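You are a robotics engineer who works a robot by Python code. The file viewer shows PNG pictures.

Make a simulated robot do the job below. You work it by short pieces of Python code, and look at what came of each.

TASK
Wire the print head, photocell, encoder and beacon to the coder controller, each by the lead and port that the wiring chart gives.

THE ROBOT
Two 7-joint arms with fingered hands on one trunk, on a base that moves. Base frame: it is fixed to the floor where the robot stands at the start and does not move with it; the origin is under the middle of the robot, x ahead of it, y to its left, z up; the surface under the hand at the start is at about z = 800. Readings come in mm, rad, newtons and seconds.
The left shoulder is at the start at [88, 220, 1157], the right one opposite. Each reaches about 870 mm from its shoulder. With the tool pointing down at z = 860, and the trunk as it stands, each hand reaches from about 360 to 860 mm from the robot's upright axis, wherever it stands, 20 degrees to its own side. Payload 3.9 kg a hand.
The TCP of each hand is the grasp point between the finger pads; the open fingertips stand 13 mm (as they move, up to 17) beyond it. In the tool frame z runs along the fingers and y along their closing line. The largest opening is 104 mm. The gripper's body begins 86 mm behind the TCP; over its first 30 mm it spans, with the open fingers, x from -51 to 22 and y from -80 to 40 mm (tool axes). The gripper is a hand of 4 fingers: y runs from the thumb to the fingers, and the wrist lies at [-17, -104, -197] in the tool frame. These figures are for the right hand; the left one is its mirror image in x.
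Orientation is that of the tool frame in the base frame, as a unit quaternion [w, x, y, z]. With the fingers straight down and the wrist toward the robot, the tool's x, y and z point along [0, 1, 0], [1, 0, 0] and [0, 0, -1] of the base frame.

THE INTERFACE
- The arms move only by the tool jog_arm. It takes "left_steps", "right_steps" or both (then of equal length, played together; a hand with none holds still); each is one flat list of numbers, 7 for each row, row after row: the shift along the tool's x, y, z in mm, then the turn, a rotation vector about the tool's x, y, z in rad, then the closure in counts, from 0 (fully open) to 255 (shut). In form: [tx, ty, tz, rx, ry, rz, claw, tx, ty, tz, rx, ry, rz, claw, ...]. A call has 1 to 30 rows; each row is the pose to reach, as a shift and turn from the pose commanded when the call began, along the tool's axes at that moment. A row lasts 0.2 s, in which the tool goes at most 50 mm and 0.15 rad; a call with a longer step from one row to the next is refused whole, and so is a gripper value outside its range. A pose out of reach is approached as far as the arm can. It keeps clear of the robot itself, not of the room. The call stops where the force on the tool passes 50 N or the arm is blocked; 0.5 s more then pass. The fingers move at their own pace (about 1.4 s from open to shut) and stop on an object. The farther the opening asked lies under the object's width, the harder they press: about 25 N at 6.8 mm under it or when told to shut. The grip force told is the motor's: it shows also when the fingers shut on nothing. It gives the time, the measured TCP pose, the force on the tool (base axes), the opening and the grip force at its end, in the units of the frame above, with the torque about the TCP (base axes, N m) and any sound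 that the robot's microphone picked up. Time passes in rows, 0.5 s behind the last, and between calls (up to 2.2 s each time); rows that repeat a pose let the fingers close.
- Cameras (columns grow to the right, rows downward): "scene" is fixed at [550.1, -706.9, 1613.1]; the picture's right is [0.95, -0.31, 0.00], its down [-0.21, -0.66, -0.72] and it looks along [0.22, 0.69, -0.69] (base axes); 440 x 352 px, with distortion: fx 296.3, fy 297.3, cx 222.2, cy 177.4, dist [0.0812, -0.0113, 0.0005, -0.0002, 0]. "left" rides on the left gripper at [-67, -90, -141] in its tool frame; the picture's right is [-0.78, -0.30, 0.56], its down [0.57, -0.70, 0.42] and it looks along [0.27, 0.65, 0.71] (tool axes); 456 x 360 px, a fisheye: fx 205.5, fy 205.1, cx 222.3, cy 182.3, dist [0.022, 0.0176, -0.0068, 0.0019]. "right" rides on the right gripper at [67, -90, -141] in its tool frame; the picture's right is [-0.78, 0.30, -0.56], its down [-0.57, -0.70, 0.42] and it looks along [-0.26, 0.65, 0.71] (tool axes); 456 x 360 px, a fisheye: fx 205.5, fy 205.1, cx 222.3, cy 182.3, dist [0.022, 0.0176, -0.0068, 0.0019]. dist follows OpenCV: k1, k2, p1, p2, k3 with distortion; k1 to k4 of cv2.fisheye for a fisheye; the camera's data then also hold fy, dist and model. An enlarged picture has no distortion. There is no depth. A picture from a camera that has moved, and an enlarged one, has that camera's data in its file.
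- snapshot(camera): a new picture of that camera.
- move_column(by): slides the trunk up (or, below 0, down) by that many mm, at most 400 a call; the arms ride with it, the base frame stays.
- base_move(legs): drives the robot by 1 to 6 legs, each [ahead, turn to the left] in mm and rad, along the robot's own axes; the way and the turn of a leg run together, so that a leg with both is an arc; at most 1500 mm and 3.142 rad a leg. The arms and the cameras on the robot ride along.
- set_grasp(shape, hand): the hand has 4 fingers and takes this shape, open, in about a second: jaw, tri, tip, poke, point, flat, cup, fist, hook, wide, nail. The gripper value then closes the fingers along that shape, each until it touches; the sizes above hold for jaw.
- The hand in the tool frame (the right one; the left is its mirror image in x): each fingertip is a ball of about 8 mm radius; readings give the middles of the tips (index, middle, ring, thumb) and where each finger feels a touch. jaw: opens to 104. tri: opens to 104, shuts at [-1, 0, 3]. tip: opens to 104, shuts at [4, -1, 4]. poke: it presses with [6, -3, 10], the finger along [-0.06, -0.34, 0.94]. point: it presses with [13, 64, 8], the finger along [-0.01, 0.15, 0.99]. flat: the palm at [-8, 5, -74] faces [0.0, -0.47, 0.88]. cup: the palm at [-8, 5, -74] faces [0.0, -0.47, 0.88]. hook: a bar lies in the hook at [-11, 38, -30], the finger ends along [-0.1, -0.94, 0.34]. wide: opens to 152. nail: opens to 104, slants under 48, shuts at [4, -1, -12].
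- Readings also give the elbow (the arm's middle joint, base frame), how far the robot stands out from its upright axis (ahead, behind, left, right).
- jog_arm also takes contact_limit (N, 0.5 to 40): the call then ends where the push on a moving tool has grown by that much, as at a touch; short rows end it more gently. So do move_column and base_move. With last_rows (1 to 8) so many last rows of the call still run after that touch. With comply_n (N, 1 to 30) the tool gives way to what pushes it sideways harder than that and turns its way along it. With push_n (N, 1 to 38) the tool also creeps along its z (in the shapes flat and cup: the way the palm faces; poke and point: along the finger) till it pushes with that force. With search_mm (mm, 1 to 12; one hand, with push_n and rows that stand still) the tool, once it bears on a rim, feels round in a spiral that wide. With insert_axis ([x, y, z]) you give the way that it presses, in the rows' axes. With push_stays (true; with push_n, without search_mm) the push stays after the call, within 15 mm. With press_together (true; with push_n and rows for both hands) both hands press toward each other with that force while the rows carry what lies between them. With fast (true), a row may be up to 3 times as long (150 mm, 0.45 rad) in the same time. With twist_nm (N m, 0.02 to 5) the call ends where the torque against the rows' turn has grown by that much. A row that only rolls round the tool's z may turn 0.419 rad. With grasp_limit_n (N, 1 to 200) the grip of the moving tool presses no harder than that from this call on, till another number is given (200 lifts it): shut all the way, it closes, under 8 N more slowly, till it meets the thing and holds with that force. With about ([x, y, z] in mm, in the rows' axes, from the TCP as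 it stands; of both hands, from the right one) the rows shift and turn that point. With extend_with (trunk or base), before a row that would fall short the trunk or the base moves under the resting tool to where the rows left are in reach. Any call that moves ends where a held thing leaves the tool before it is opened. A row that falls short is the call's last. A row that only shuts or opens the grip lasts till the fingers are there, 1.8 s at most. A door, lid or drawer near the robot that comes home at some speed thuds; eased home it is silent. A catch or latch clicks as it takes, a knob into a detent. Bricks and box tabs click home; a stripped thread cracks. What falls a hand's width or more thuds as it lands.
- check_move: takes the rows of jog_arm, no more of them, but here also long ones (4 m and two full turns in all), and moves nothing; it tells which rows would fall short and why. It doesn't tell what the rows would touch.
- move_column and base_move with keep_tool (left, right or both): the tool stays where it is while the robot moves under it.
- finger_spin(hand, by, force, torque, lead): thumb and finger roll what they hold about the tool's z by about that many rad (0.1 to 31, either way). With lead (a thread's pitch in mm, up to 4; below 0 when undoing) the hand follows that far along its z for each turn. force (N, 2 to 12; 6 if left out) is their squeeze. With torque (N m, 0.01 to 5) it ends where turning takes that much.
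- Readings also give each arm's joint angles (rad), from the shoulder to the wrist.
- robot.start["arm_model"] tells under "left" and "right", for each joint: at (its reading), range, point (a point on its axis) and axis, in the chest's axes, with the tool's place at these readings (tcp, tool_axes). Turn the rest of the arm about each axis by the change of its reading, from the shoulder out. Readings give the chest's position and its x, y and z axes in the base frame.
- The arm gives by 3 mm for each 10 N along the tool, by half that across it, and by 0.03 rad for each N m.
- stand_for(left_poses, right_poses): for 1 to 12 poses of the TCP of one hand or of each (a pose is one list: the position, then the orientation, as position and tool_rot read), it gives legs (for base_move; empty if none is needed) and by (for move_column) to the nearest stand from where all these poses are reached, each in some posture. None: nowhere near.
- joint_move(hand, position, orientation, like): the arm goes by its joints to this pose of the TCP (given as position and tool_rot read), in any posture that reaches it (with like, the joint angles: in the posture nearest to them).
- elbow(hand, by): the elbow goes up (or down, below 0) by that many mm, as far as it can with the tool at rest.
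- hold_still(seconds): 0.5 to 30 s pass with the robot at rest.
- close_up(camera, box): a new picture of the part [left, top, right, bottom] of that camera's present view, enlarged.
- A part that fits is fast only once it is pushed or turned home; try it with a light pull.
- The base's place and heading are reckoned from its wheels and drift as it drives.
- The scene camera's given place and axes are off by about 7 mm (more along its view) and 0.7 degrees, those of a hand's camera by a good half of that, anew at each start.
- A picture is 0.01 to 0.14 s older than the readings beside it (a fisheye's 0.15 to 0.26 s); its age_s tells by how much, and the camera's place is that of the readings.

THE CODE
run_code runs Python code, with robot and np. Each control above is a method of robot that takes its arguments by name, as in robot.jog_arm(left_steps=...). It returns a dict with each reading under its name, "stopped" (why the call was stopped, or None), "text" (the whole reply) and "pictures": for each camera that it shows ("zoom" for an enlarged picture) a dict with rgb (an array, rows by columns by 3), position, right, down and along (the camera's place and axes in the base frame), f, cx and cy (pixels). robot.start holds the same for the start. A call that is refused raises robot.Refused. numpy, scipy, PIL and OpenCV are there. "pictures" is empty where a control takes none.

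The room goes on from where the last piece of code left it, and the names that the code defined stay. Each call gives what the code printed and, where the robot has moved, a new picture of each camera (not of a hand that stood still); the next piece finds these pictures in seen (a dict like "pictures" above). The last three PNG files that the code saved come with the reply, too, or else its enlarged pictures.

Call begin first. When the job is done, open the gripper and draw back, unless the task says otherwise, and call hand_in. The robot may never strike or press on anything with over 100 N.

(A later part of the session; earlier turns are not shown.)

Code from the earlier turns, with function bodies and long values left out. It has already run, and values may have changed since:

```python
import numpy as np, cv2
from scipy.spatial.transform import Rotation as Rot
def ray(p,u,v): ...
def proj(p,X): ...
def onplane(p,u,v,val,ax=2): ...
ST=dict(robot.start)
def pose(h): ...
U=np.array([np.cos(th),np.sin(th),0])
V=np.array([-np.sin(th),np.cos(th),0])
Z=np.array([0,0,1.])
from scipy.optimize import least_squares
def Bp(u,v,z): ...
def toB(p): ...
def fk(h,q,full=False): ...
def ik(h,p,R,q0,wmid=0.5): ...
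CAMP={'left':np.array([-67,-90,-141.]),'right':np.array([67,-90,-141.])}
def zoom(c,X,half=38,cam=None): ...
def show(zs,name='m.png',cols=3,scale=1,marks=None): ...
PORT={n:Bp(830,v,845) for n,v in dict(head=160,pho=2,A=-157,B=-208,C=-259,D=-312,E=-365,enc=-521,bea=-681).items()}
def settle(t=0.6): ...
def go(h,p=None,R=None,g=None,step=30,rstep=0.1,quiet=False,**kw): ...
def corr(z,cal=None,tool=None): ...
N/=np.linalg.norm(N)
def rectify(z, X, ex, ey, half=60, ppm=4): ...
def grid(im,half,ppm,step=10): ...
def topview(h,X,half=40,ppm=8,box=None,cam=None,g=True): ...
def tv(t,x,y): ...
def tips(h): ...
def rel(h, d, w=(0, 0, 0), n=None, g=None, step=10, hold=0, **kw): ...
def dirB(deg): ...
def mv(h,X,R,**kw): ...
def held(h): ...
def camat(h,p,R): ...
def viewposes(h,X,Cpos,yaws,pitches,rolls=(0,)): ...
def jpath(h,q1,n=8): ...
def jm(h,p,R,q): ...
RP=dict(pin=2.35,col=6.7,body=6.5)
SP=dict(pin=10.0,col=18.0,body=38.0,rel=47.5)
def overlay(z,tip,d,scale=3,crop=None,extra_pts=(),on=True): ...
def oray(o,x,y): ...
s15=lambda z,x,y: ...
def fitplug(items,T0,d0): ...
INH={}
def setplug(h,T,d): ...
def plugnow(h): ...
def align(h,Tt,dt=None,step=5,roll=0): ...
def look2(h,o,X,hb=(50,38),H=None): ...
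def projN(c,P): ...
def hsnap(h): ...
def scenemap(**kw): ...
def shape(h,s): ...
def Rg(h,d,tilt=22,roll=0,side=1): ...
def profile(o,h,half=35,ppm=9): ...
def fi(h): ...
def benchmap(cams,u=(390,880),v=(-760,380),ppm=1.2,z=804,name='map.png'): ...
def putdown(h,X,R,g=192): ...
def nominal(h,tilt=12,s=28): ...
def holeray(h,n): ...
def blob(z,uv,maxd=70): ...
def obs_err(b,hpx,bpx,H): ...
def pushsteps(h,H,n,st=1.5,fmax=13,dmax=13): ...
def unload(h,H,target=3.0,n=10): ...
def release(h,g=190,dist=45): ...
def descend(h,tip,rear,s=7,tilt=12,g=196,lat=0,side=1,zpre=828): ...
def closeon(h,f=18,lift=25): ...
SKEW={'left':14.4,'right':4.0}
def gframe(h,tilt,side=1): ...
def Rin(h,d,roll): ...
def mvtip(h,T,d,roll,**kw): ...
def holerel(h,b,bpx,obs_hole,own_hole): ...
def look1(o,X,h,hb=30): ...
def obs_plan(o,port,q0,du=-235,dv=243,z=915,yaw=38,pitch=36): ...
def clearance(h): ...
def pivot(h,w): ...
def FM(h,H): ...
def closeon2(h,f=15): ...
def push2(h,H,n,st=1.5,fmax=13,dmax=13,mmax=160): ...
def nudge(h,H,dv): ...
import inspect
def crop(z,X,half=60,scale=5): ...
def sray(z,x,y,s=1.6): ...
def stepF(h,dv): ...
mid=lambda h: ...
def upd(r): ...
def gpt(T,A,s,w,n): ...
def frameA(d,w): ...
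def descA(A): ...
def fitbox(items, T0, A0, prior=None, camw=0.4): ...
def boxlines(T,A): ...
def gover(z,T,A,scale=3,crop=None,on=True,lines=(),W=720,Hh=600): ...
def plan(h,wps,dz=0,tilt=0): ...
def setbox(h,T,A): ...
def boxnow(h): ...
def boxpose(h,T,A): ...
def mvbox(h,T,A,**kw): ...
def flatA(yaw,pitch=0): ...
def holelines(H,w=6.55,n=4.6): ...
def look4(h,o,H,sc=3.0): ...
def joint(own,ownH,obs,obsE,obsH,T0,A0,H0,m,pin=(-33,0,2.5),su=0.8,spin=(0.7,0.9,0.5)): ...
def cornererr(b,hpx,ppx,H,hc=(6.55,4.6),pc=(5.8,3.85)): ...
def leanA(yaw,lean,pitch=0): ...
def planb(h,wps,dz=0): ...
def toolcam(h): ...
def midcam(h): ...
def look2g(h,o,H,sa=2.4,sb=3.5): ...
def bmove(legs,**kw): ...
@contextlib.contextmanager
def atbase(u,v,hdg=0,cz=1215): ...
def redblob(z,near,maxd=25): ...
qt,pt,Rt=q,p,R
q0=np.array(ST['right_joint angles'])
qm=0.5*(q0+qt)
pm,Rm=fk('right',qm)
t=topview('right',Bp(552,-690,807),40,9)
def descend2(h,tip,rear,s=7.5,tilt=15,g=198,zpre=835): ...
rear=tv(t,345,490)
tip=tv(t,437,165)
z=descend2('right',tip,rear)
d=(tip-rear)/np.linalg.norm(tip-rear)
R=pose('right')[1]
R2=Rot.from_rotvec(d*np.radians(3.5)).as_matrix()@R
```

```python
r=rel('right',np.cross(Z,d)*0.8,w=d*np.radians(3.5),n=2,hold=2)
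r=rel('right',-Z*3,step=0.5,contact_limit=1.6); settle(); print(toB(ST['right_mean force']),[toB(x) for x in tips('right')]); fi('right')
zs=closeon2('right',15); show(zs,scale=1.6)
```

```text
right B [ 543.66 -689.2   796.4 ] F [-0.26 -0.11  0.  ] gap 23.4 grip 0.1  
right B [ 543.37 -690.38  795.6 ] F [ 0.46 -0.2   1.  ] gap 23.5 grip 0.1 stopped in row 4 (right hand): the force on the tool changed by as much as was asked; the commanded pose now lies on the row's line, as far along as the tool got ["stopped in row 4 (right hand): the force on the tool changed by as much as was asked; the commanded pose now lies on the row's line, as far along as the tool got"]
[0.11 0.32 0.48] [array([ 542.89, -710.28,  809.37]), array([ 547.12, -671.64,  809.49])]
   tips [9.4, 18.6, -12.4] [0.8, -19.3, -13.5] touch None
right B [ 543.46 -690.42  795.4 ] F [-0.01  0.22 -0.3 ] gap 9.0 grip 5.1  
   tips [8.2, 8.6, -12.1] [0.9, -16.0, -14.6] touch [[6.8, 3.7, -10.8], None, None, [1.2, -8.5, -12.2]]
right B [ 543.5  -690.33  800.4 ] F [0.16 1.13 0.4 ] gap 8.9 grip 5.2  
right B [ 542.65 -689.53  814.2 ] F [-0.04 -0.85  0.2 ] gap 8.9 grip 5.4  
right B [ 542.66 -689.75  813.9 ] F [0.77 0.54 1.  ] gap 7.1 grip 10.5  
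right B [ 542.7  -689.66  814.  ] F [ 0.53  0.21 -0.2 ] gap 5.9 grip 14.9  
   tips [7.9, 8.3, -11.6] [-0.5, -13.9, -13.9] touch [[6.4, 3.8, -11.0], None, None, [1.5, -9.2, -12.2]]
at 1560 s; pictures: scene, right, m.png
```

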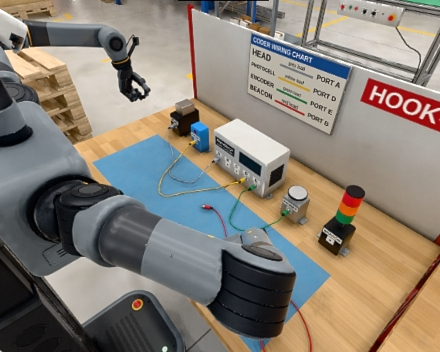

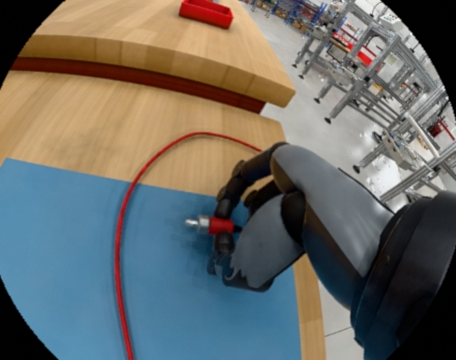

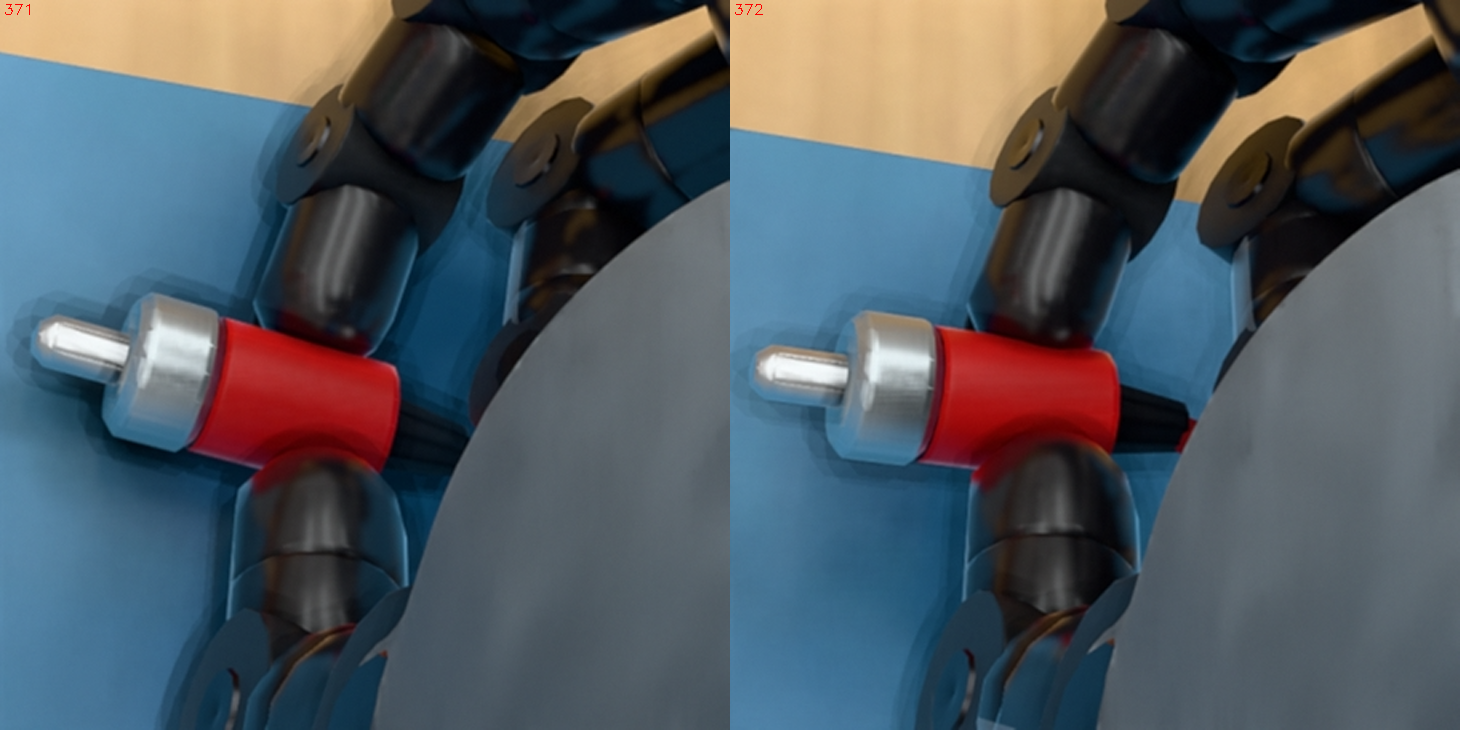

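```python
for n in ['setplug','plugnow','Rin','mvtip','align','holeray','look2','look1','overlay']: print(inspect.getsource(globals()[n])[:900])
SKEW['right']=21; nominal('right',15,30.5)
c=hsnap('scene'); z=zoom('scene',Bp(875,-678,930),45,c)
im=grid(rectify(z,Bp(875,-678,930),np.cross(z['along'],Z)/np.linalg.norm(np.cross(z['along'],Z)),Z,130,3),130,3,10); show([{'rgb':im}])
for ro in (30,43,55,62):
    R=Rin('right',N,ro); p=PORT['bea']+N*10-R@INH['right'][0]; print(ro,'cam',toB(p+R@CAMP['right']).round(),'wrist',toB(p+R@np.array([-17,-104,-197])).round(), 'PIP z',(p+R@np.array([12,52,-34]))[2].round())
```

```text
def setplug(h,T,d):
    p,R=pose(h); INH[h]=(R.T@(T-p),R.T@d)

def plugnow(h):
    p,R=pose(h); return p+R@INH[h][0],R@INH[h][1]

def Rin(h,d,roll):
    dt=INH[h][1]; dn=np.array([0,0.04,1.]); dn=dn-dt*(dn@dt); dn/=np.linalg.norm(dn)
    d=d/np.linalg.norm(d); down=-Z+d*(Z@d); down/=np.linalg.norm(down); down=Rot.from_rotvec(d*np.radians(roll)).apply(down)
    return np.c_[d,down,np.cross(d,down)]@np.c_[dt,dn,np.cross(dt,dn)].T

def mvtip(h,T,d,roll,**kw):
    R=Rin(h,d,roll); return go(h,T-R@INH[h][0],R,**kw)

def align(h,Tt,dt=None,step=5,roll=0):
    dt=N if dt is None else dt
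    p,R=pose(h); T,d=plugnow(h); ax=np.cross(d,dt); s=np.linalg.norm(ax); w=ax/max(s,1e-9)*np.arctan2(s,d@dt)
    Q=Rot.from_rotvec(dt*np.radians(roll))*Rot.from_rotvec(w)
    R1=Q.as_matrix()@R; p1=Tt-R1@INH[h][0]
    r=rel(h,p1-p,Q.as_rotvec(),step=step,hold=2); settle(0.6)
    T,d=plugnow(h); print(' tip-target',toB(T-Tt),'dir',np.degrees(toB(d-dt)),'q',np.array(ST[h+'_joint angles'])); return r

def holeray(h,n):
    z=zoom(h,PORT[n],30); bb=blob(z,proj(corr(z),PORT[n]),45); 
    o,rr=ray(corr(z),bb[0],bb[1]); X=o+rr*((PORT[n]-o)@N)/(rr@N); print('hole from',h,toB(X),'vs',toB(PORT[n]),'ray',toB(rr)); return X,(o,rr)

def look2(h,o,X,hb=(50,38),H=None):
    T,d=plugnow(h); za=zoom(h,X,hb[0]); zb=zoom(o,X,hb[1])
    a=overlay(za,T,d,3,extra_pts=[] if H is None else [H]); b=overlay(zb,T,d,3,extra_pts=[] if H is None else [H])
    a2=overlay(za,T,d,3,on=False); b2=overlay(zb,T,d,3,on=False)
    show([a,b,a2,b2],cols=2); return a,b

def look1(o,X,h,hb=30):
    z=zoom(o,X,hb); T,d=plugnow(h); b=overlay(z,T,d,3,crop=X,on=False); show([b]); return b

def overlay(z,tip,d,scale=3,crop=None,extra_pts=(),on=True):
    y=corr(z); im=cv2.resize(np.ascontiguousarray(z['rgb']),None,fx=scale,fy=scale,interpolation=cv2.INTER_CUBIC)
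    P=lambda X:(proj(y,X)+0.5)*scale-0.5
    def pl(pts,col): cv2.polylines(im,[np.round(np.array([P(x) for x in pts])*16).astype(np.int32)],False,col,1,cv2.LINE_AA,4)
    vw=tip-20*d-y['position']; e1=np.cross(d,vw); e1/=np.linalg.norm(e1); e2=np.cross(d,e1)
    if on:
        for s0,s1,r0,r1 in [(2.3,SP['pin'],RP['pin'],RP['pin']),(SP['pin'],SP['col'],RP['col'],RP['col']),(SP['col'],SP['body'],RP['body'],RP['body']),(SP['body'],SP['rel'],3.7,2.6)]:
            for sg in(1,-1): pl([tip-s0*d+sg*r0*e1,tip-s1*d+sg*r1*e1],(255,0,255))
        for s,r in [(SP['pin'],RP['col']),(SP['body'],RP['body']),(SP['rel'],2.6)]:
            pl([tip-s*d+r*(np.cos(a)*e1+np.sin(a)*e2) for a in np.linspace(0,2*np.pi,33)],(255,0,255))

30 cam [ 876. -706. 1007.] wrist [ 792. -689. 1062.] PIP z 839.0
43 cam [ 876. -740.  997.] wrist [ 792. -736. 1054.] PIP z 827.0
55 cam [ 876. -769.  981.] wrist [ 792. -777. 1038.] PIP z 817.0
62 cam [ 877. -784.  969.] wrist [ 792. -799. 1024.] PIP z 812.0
at 1560 s; pictures: m.png
```

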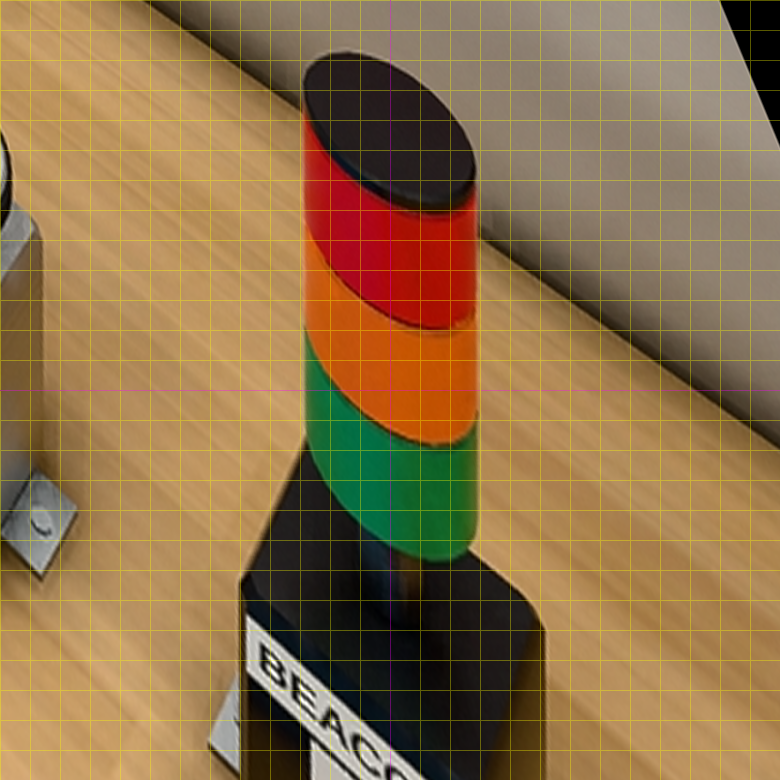

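```python
r=mvtip('right',Bp(590,-700,885),dirB(-5),20,step=12,rstep=0.07)
r=mvtip('right',Bp(710,-675,870),N,55,step=12,rstep=0.07); settle()
pL,RL,qL=obs_plan('left',PORT['bea']+U*8,[0.67,0.22,-1.2,1.3,-0.62,-0.49,1.46],-270,260,975,38,32)
pw=Bp(720,-200,1000); qw,e,m=ik('left',pw,RL,np.array([0.4,0.9,-1.0,1.9,-0.5,-0.3,1.4])); print(qw,e,m,ST['left_joint angles']); jpath('left',qw,8)
```

```text
right B [ 559.61 -693.1   872.1 ] err 1.6 0.007 F [ 0.42 -0.29 -0.6 ] gap 5.8 grip 15.5 q [ 1.34  1.95 -1.93  2.02 -1.71  1.04 -0.65] elb [ 287. -768. 1306.]  
right B [ 678.69 -662.76  862.4 ] err 1.3 0.011 F [-0.7   0.41 -0.1 ] gap 5.6 grip 14.6 q [ 1.17  1.59 -1.93  1.41 -0.67  0.97 -1.59] elb [ 373. -758. 1255.]  
tcp [ 737.6  -458.57  903.12] [ 0.68  0.3  -1.23  1.6  -0.34 -0.71  1.22] e 0.0 m 0.70 [288.44 145.38]
[ 0.75  1.36 -1.24  2.24 -0.29 -0.41  1.61] 0.0008716519969011684 0.276525335087745 [1.525, 1.911, -1.676, 1.765, -1.265, 1.232, -0.96]
  tcp [ 694.  129. 1051.] cam [ 721.  181. 1221.] wrist [ 631.  161. 1263.] elb [ 299.  228. 1316.]
  tcp [ 730.   58. 1043.] cam [ 724.  155. 1195.] wrist [ 638.  120. 1237.] elb [ 321.  228. 1310.]
  tcp [ 749.   -7. 1038.] cam [ 710.  125. 1154.] wrist [ 640.   81. 1211.] elb [ 342.  227. 1299.]
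  tcp [ 757.  -63. 1032.] cam [ 683.   84. 1105.] wrist [ 635.   44. 1186.] elb [ 360.  226. 1282.]
  tcp [ 754. -109. 1025.] cam [ 644.   28. 1064.] wrist [ 626.   11. 1162.] elb [ 375.  225. 1262.]
  tcp [ 745. -147. 1017.] cam [ 604.  -39. 1043.] wrist [ 612.  -19. 1142.] elb [ 386.  223. 1238.]
  tcp [ 733. -178. 1008.] cam [ 572. -107. 1047.] wrist [ 596.  -45. 1125.] elb [ 393.  220. 1211.]
  tcp [ 720. -200. 1000.] cam [ 560. -160. 1072.] wrist [ 578.  -68. 1111.] elb [ 395.  216. 1182.]
at 1565 s; pictures: scene, right
```

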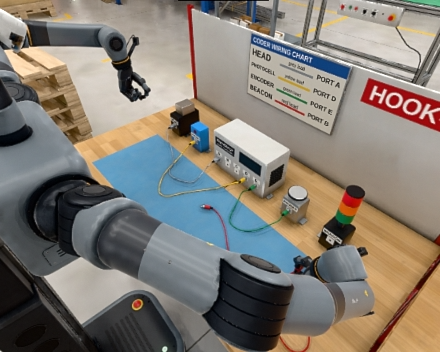

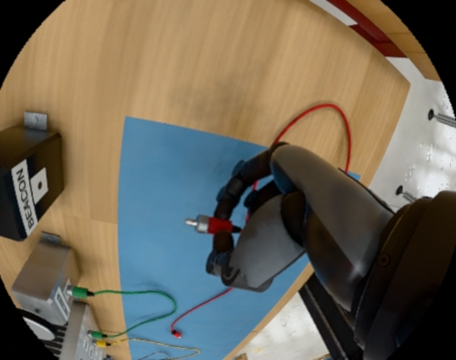

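```python
r=jm('left',pw,RL,qw); r=go('left',pL+Z*50-U*15,RL,step=25); r=go('left',pL,RL,step=12); settle()
def look4r(h,o,H,sa=2.4,sb=3.0):
    T,d=plugnow(h); zl=zoom(h,T-15*d,38); zh=zoom(h,H,38); zo=zoom(o,T-15*d,30); zoh=zoom(o,H,30); A=frameA(d,Z)
    a=gover(zl,T,A,sa,crop=T-15*d,on=False); ah=gover(zh,T,A,sa,crop=H,on=False); b=gover(zo,T,A,sb,crop=T-15*d,on=False); bh=gover(zoh,T,A,sb,crop=H,on=False)
    show([a,ah,b,bh],cols=2); return a,ah,b,bh
HB=PORT['bea']+U*8; a,ah,b,bh=look4r('right','left',HB)
```

```text
left B [ 719.06 -200.26  999.5 ] q [ 0.7   1.35 -1.19  2.24 -0.25 -0.41  1.54]  
left B [ 723.43 -459.12  954.4 ] err 1.6 0.004 F [ 0.37 -0.16  1.3 ] gap 15.9 grip 0.1 q [ 0.97  0.45 -1.42  1.77 -0.21 -0.86  1.45] elb [ 522.   14. 1075.]  
left B [ 738.1  -460.18  900.9 ] err 2.8 0.004 F [0.33 0.51 0.1 ] gap 15.9 grip 0.1 q [ 0.9   0.4  -1.44  1.61 -0.34 -0.74  1.52] elb [ 508.    5. 1054.]
at 1573 s; pictures: scene, left, m.png
```

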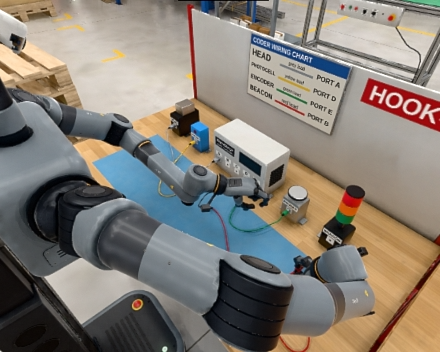

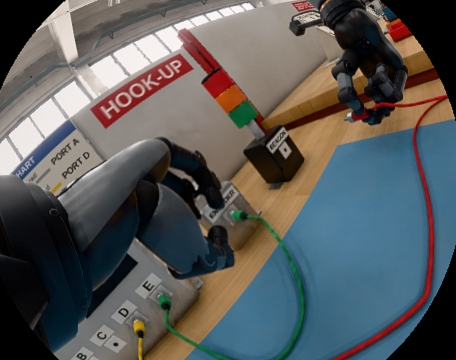

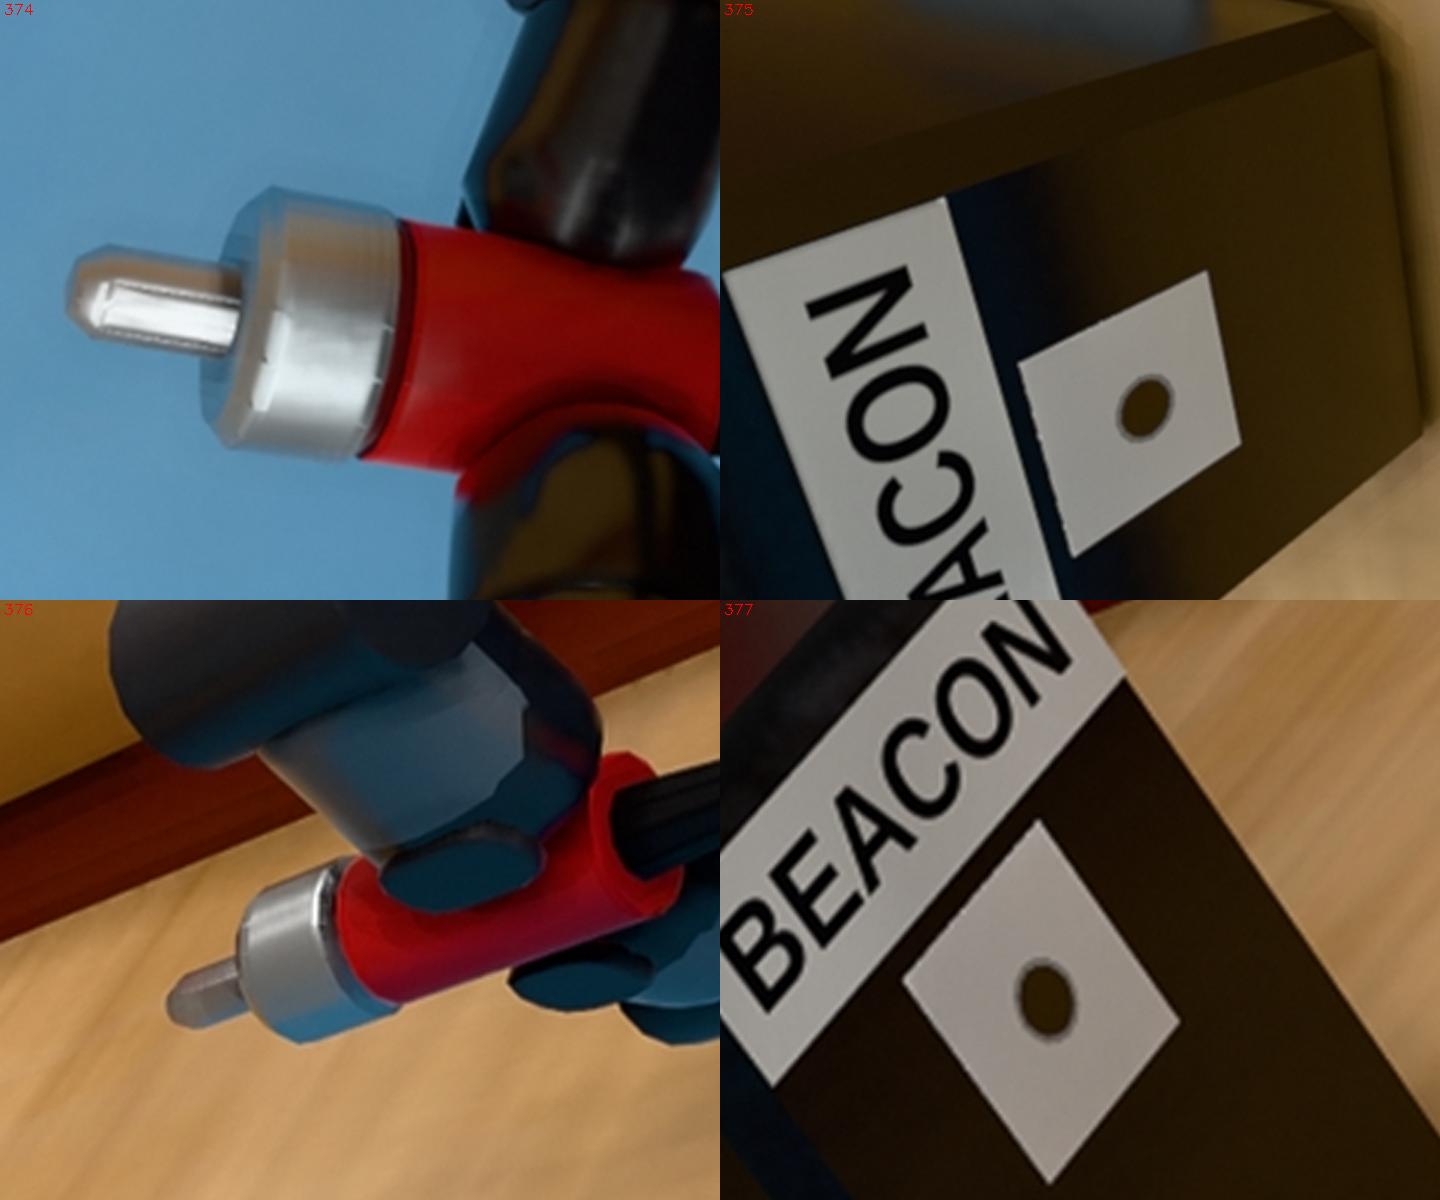

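```python
print(RP,SP)
def jointr(own,obs,ownH,obsH,T0,d0,H0,m,s0=30.5,su=3.0):
    e1=np.cross(d0,Z); e1/=np.linalg.norm(e1); e2=np.cross(e1,d0)
    def un(x):
        d=d0+x[3]*e1+x[4]*e2; return T0+x[:3],d/np.linalg.norm(d),H0+x[5:8],x[8:11]
    def f(x):
        T,d,H,off=un(x); res=[]
        for items,of,sg in((own,0*off,0.2),(obs,off,0.3)):
            for (o,r),kind,par in items:
                o=o+of
                if kind=='p': res+=list(np.cross(T-par*d-o,r)/sg)
                else: n=np.cross(r,d); n/=np.linalg.norm(n); res.append((abs((T-o)@n)-RP[par])/sg)
        for o,r in ownH: res+=list(np.cross(H-o,r)/0.2)
        for o,r in obsH: res+=list(np.cross(H-o-off,r)/0.25)
        res+=list(off/2.0); q=m-(T-s0*d); res+=list(q/1.8); res.append((H-H0)@N/su)
        return np.array(res)
    s=least_squares(f,np.zeros(11),x_scale=[1,1,1,.03,.03]+[1]*6); T,d,H,off=un(s.x); Bm=np.c_[N,np.cross(Z,N),Z]; dd=Bm.T@d
    print('tip',toB(T),'yaw %.1f pitch %.1f'%(np.degrees(np.arctan2(dd[1],dd[0])),np.degrees(np.arcsin(dd[2]))),'H',toB(H),'off',toB(off),'pinch',Bm.T@(m-T),'rms %.2f'%np.sqrt(np.mean(s.fun**2)),'tip-H',Bm.T@(T-H)); return T,d,H
own=[(oray(a,x,y),k,p_) for x,y,k,p_ in[(112,292,'p',2.5),(170,252,'e','pin'),(170,349,'e','pin'),(330,196,'e','col'),(300,456,'e','col'),(430,224,'e','body'),(700,272,'e','body'),(400,464,'e','body')]]
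obs=[(oray(b,x,y-600),k,p_) for x,y,k,p_ in[(195,1001,'p',2.5),(222,962,'e','pin'),(228,1020,'e','pin'),(300,872,'e','col'),(345,1026,'e','col'),(430,996,'e','body'),(640,920,'e','body')]]
T0,d0=plugnow('right'); T,d,H=jointr(own,obs,[oray(ah,1145-720,408)],[oray(bh,1046-720,400)],T0,d0,HB,midcam('right'),su=10); print('was',toB(T0),toB(d0))
c=hsnap('left'); benchmap([c],u=(700,900),v=(-800,-200),ppm=2,z=801)
zc=zoom('left',PORT['C']+(H-PORT['bea']),30,c); bb=blob(zc,proj(corr(zc),PORT['C']+(H-PORT['bea'])),70); Cc=onplane(corr(zc),bb[0],bb[1],H[2]); print('C',toB(Cc),'N yaw',np.degrees(np.arctan2((H-Cc)@U,-(H-Cc)@V)))
```

```text
{'pin': 2.5, 'col': 7.3, 'body': 6.95} {'pin': 10.0, 'col': 18.0, 'body': 38.0, 'rel': 47.5}
tip [ 711.02 -671.95  870.22] yaw -2.0 pitch -2.2 H [ 843.38 -665.84  851.82] off [-0.09 -1.07  2.37] pinch [-30.95  -1.74   1.6 ] rms 0.52 tip-H [-132.4    -5.25   18.4 ]
was [ 709.45 -673.31  870.62] [1.   0.01 0.  ]
C [ 827.95 -248.63  851.82] N yaw 2.1182592442258876
at 1573 s; pictures: map.png
```

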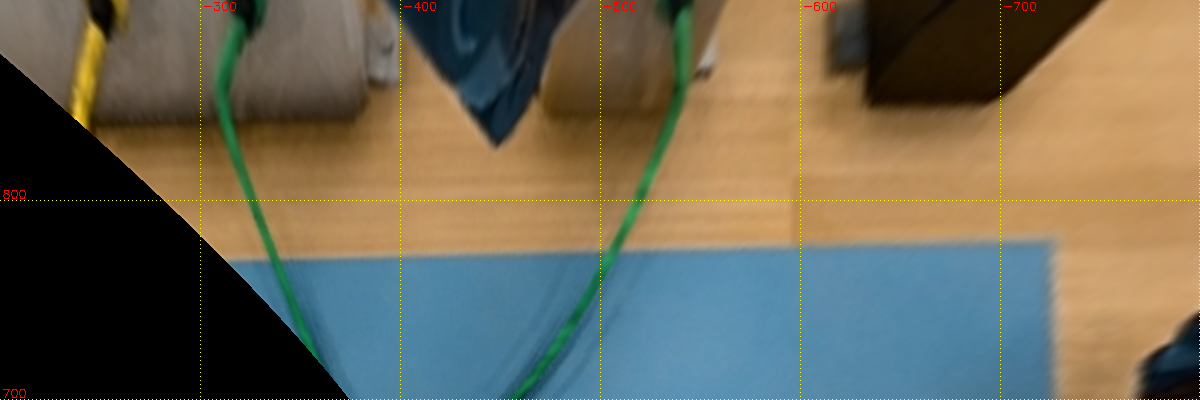

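```python
N=dirB(1.6); Lf=np.cross(Z,N)
setplug('right',T,d)
print(toB(pose('right')[0]),toB(H))
r=align('right',H-70*N+8*Z,step=8)
a,ah,b,bh=look4r('right','left',H)
```

```text
[ 677.68 -662.33  863.6 ] [ 843.38 -665.84  851.82]
right B [ 739.32 -661.43  852.6 ] F [-0.34  0.47  0.  ] gap 5.6 grip 14.9  
 tip-target [-0.39 -1.7   0.41] dir [ 0.   -0.2  -0.23] q [ 1.14  1.38 -1.88  1.14 -0.61  1.04 -1.68]
at 1576 s; pictures: scene, right, m.png
```

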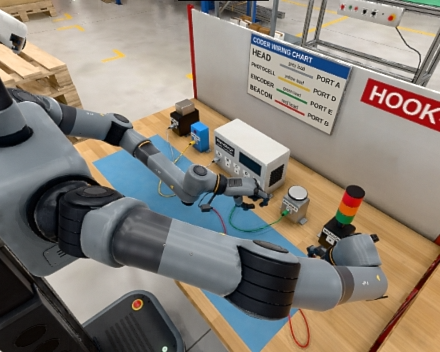

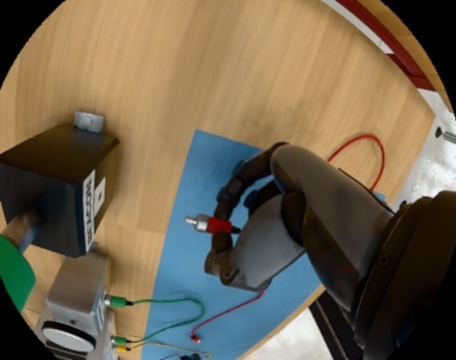

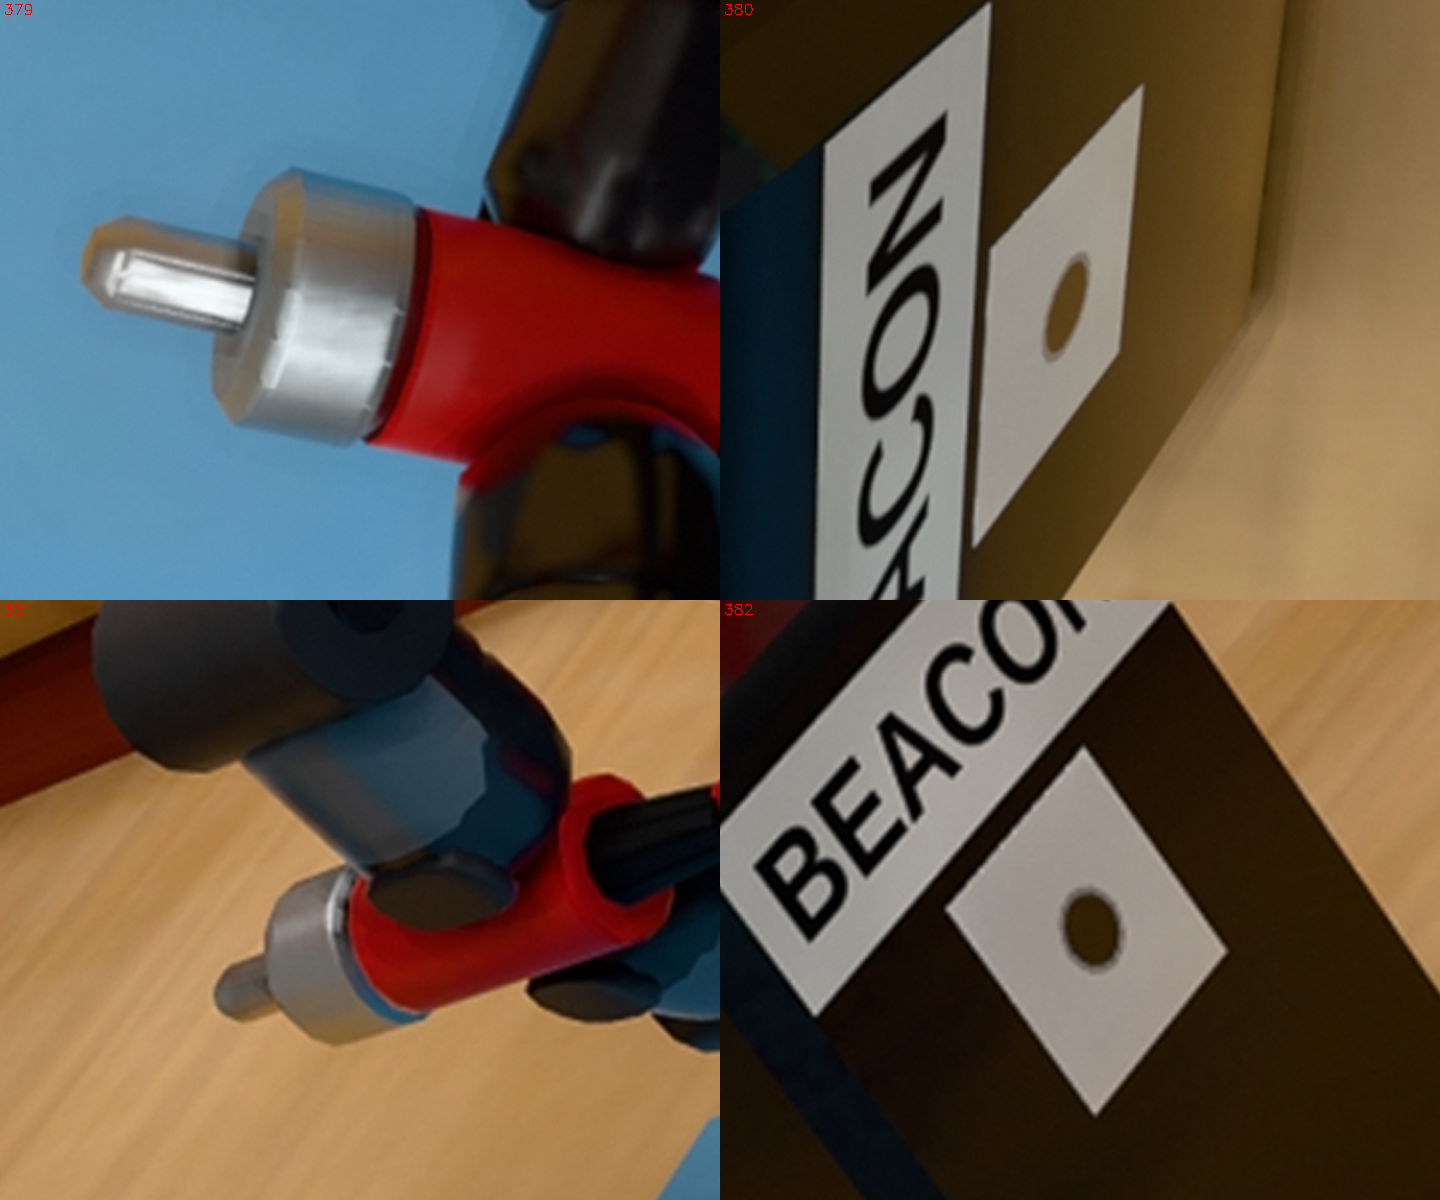

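```python
own=[(oray(a,128,266),'p',2.5),(oray(a,200,231),'e','pin'),(oray(a,180,320),'e','pin'),(oray(a,360,187),'e','col'),(oray(a,300,436),'e','col'),(oray(a,470,215),'e','body'),(oray(a,420,451),'e','body')]
obs=[(oray(b,244,392),'p',2.5),(oray(b,310,279),'e','col'),(oray(b,380,433),'e','col'),(oray(b,520,384),'e','body'),(oray(b,600,357),'e','body')]
T0,d0=plugnow('right')
T,d,H=jointr(own,obs,[oray(ah,347,305)],[oray(bh,372,329)],T0,d0,H,midcam('right'))
print(toB(T0))
```

```text
tip [ 773.9  -668.64  859.47] yaw -1.6 pitch -1.8 H [ 843.93 -665.65  852.45] off [ 0.68 -0.74  3.22] pinch [-30.95  -2.54   2.27] rms 0.58 tip-H [-70.09  -1.04   7.02]
[ 773.02 -669.5   860.23]
at 1576 s; pictures: none, as the robot has not moved
```

```python
setplug('right',T,d); print(clearance('right'))
r=align('right',H-30*N+2*Z,step=5)
a,ah,b,bh=look4r('right','left',H)
```

```text
{'ip': 5.9, 'mcp': 6.3}
right B [ 779.77 -659.95  846.4 ] F [-0.2  0.3  0.3] gap 5.6 grip 15.0  
 tip-target [ 0.35  0.52 -0.21] dir [-0.    0.1  -0.25] q [ 1.13  1.23 -1.88  0.92 -0.54  1.09 -1.75]
at 1579 s; pictures: scene, right, m.png
```

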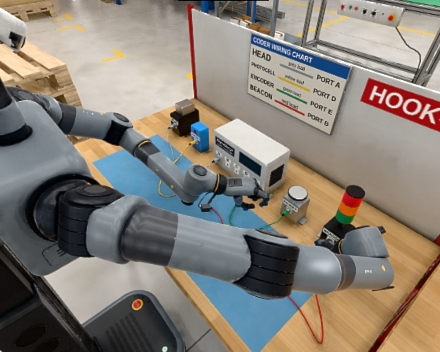

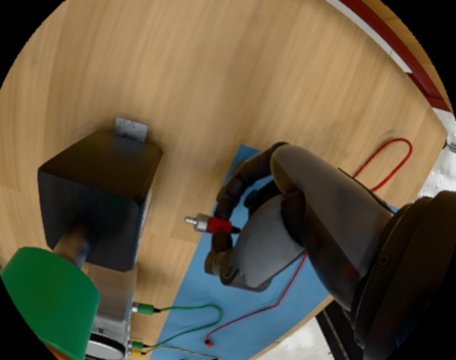

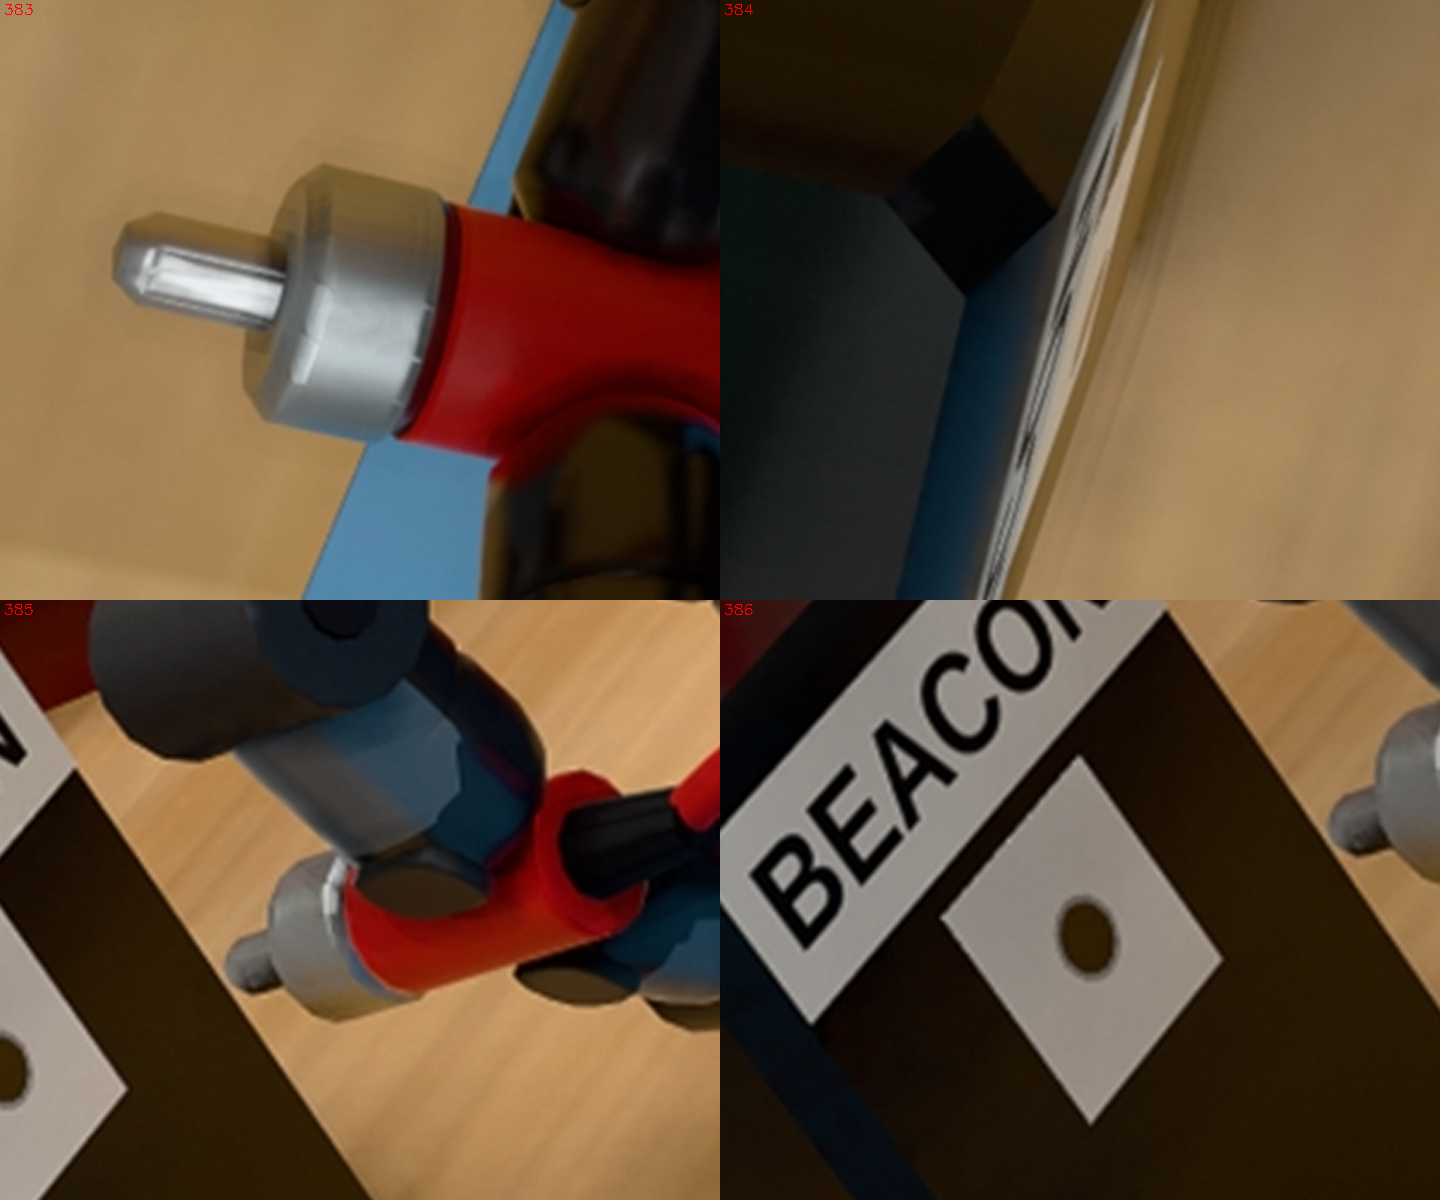

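```python
c=seen['right']; print('cam',toB(c['position']),'H',toB(H), 'cam-H',np.c_[N,Lf,Z].T@(np.array(c['position'])-H))
own=[(oray(a,158,263),'p',2.5),(oray(a,230,227),'e','pin'),(oray(a,210,317),'e','pin'),(oray(a,390,180),'e','col'),(oray(a,330,433),'e','col'),(oray(a,500,211),'e','body'),(oray(a,450,448),'e','body')]
obs=[(oray(b,254,365),'p',2.5),(oray(b,310,259),'e','col'),(oray(b,380,408),'e','col'),(oray(b,500,365),'e','body'),(oray(b,580,341),'e','body')]
T0,d0=plugnow('right')
T1,d1,H1=jointr(own,obs,[oray(ah,390,228)],[oray(bh,367,337)],T0,d0,H,midcam('right'))
z=zoom('right',H,22); z2=zoom('scene',H+60*Z,140); z3=zoom('left',H+60*Z,160)
show([z,z2,z3],cols=2)
```

```text
cam [ 838.75 -756.39  986.9 ] H [ 843.93 -665.65  852.45] cam-H [ -7.71 -90.56 134.45]
tip [ 812.88 -664.53  852.25] yaw 0.5 pitch -1.6 H [ 844.03 -667.59  847.86] off [ 0.5  -3.1  -1.35] pinch [-30.32  -4.46   3.16] rms 1.30 tip-H [-31.05   3.93   4.39]
at 1579 s; pictures: m.png
```

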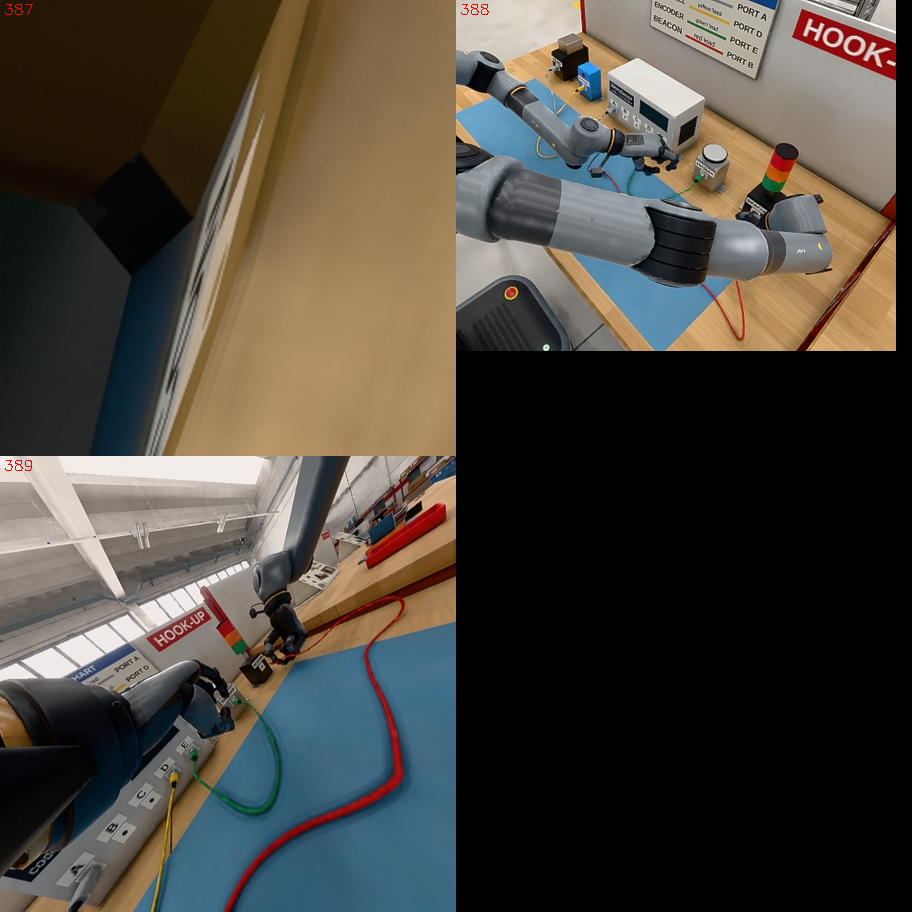

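```python
T1,d1,H1=jointr(own,obs,[oray(ah,371,312)],[oray(bh,367,337)],T0,d0,H,midcam('right'))
z=zoom('right',H,14); 
from PIL import Image
im=Image.fromarray(np.array(z['rgb'])).resize((1368,1368 if z['rgb'].shape[0]==z['rgb'].shape[1] else 1080),Image.BICUBIC); im.save('m.png'); print(z['rgb'].shape, proj(z,H1))
```

```text
tip [ 813.65 -665.74  854.19] yaw 0.8 pitch -1.2 H [ 843.21 -664.6   851.9 ] off [-0.37 -1.06  2.11] pinch [-31.06  -3.23   1.22] rms 0.47 tip-H [-29.58  -0.32   2.29]
(456, 456, 3) [239.36 232.57]
at 1579 s; pictures: m.png
```

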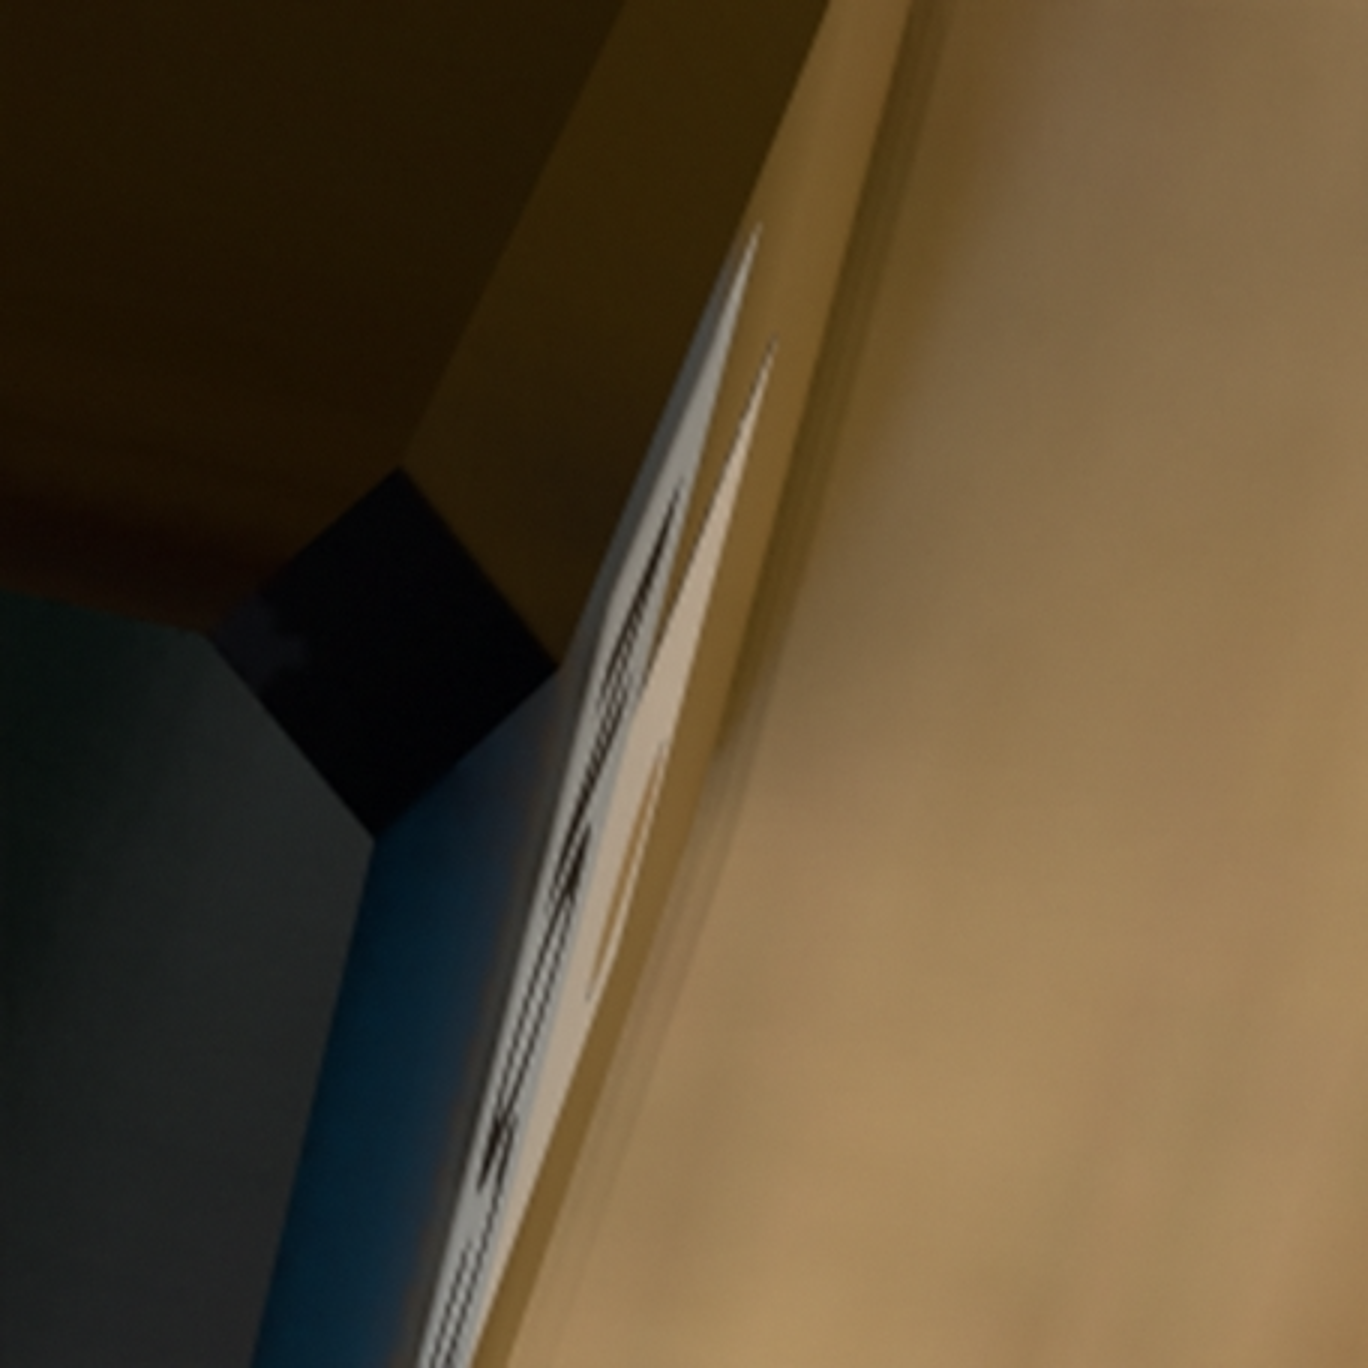

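```python
rz=ray(z,209,290); o,r_=rz; print(np.c_[N,Lf,Z].T@((o+r_*((H1-o)@r_))-H1), z['f'])
o,r_=oray(ah,371,312); print(np.c_[N,Lf,Z].T@((o+r_*((H1-o)@r_))-H1))
T2,d2,H2=jointr(own,obs,[rz],[oray(bh,367,337)],T0,d0,H,midcam('right'))
```

```text
[1.15 4.39 3.27] 1701.1
[-0.  0.  0.]
tip [ 814.79 -667.73  857.33] yaw 1.2 pitch -0.6 H [ 843.65 -662.28  857.21] off [-1.53  1.39  7.33] pinch [-32.14  -1.21  -1.93] rms 1.74 tip-H [-29.    -4.65   0.12]
at 1579 s; pictures: none, as the robot has not moved
```

```python
rz=ray(corr(z),209,290); o,r_=rz; print(np.c_[N,Lf,Z].T@((o+r_*((H1-o)@r_))-H1))
T2,d2,H2=jointr(own,obs,[rz],[oray(bh,367,337)],T0,d0,H,midcam('right'))
```

```text
[0.01 0.08 0.06]
tip [ 813.67 -665.77  854.24] yaw 0.8 pitch -1.2 H [ 843.22 -664.55  851.99] off [-0.39 -1.02  2.2 ] pinch [-31.07  -3.2    1.16] rms 0.47 tip-H [-29.57  -0.4    2.25]
at 1579 s; pictures: none, as the robot has not moved
```

```python
T,d,H=T1,d1,H1
setplug('right',T,d)
r=align('right',H-7*N,step=3)
a,ah,b,bh=look4r('right','left',H)
```

```text
right B [ 803.21 -657.05  844.  ] F [-0.83  0.35 -0.1 ] gap 5.1 grip 15.2  
 tip-target [0.49 1.54 0.85] dir [-0.01  0.23  0.09] q [ 1.12  1.15 -1.87  0.79 -0.51  1.12 -1.77]
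at 1585 s; pictures: scene, right, m.png
```

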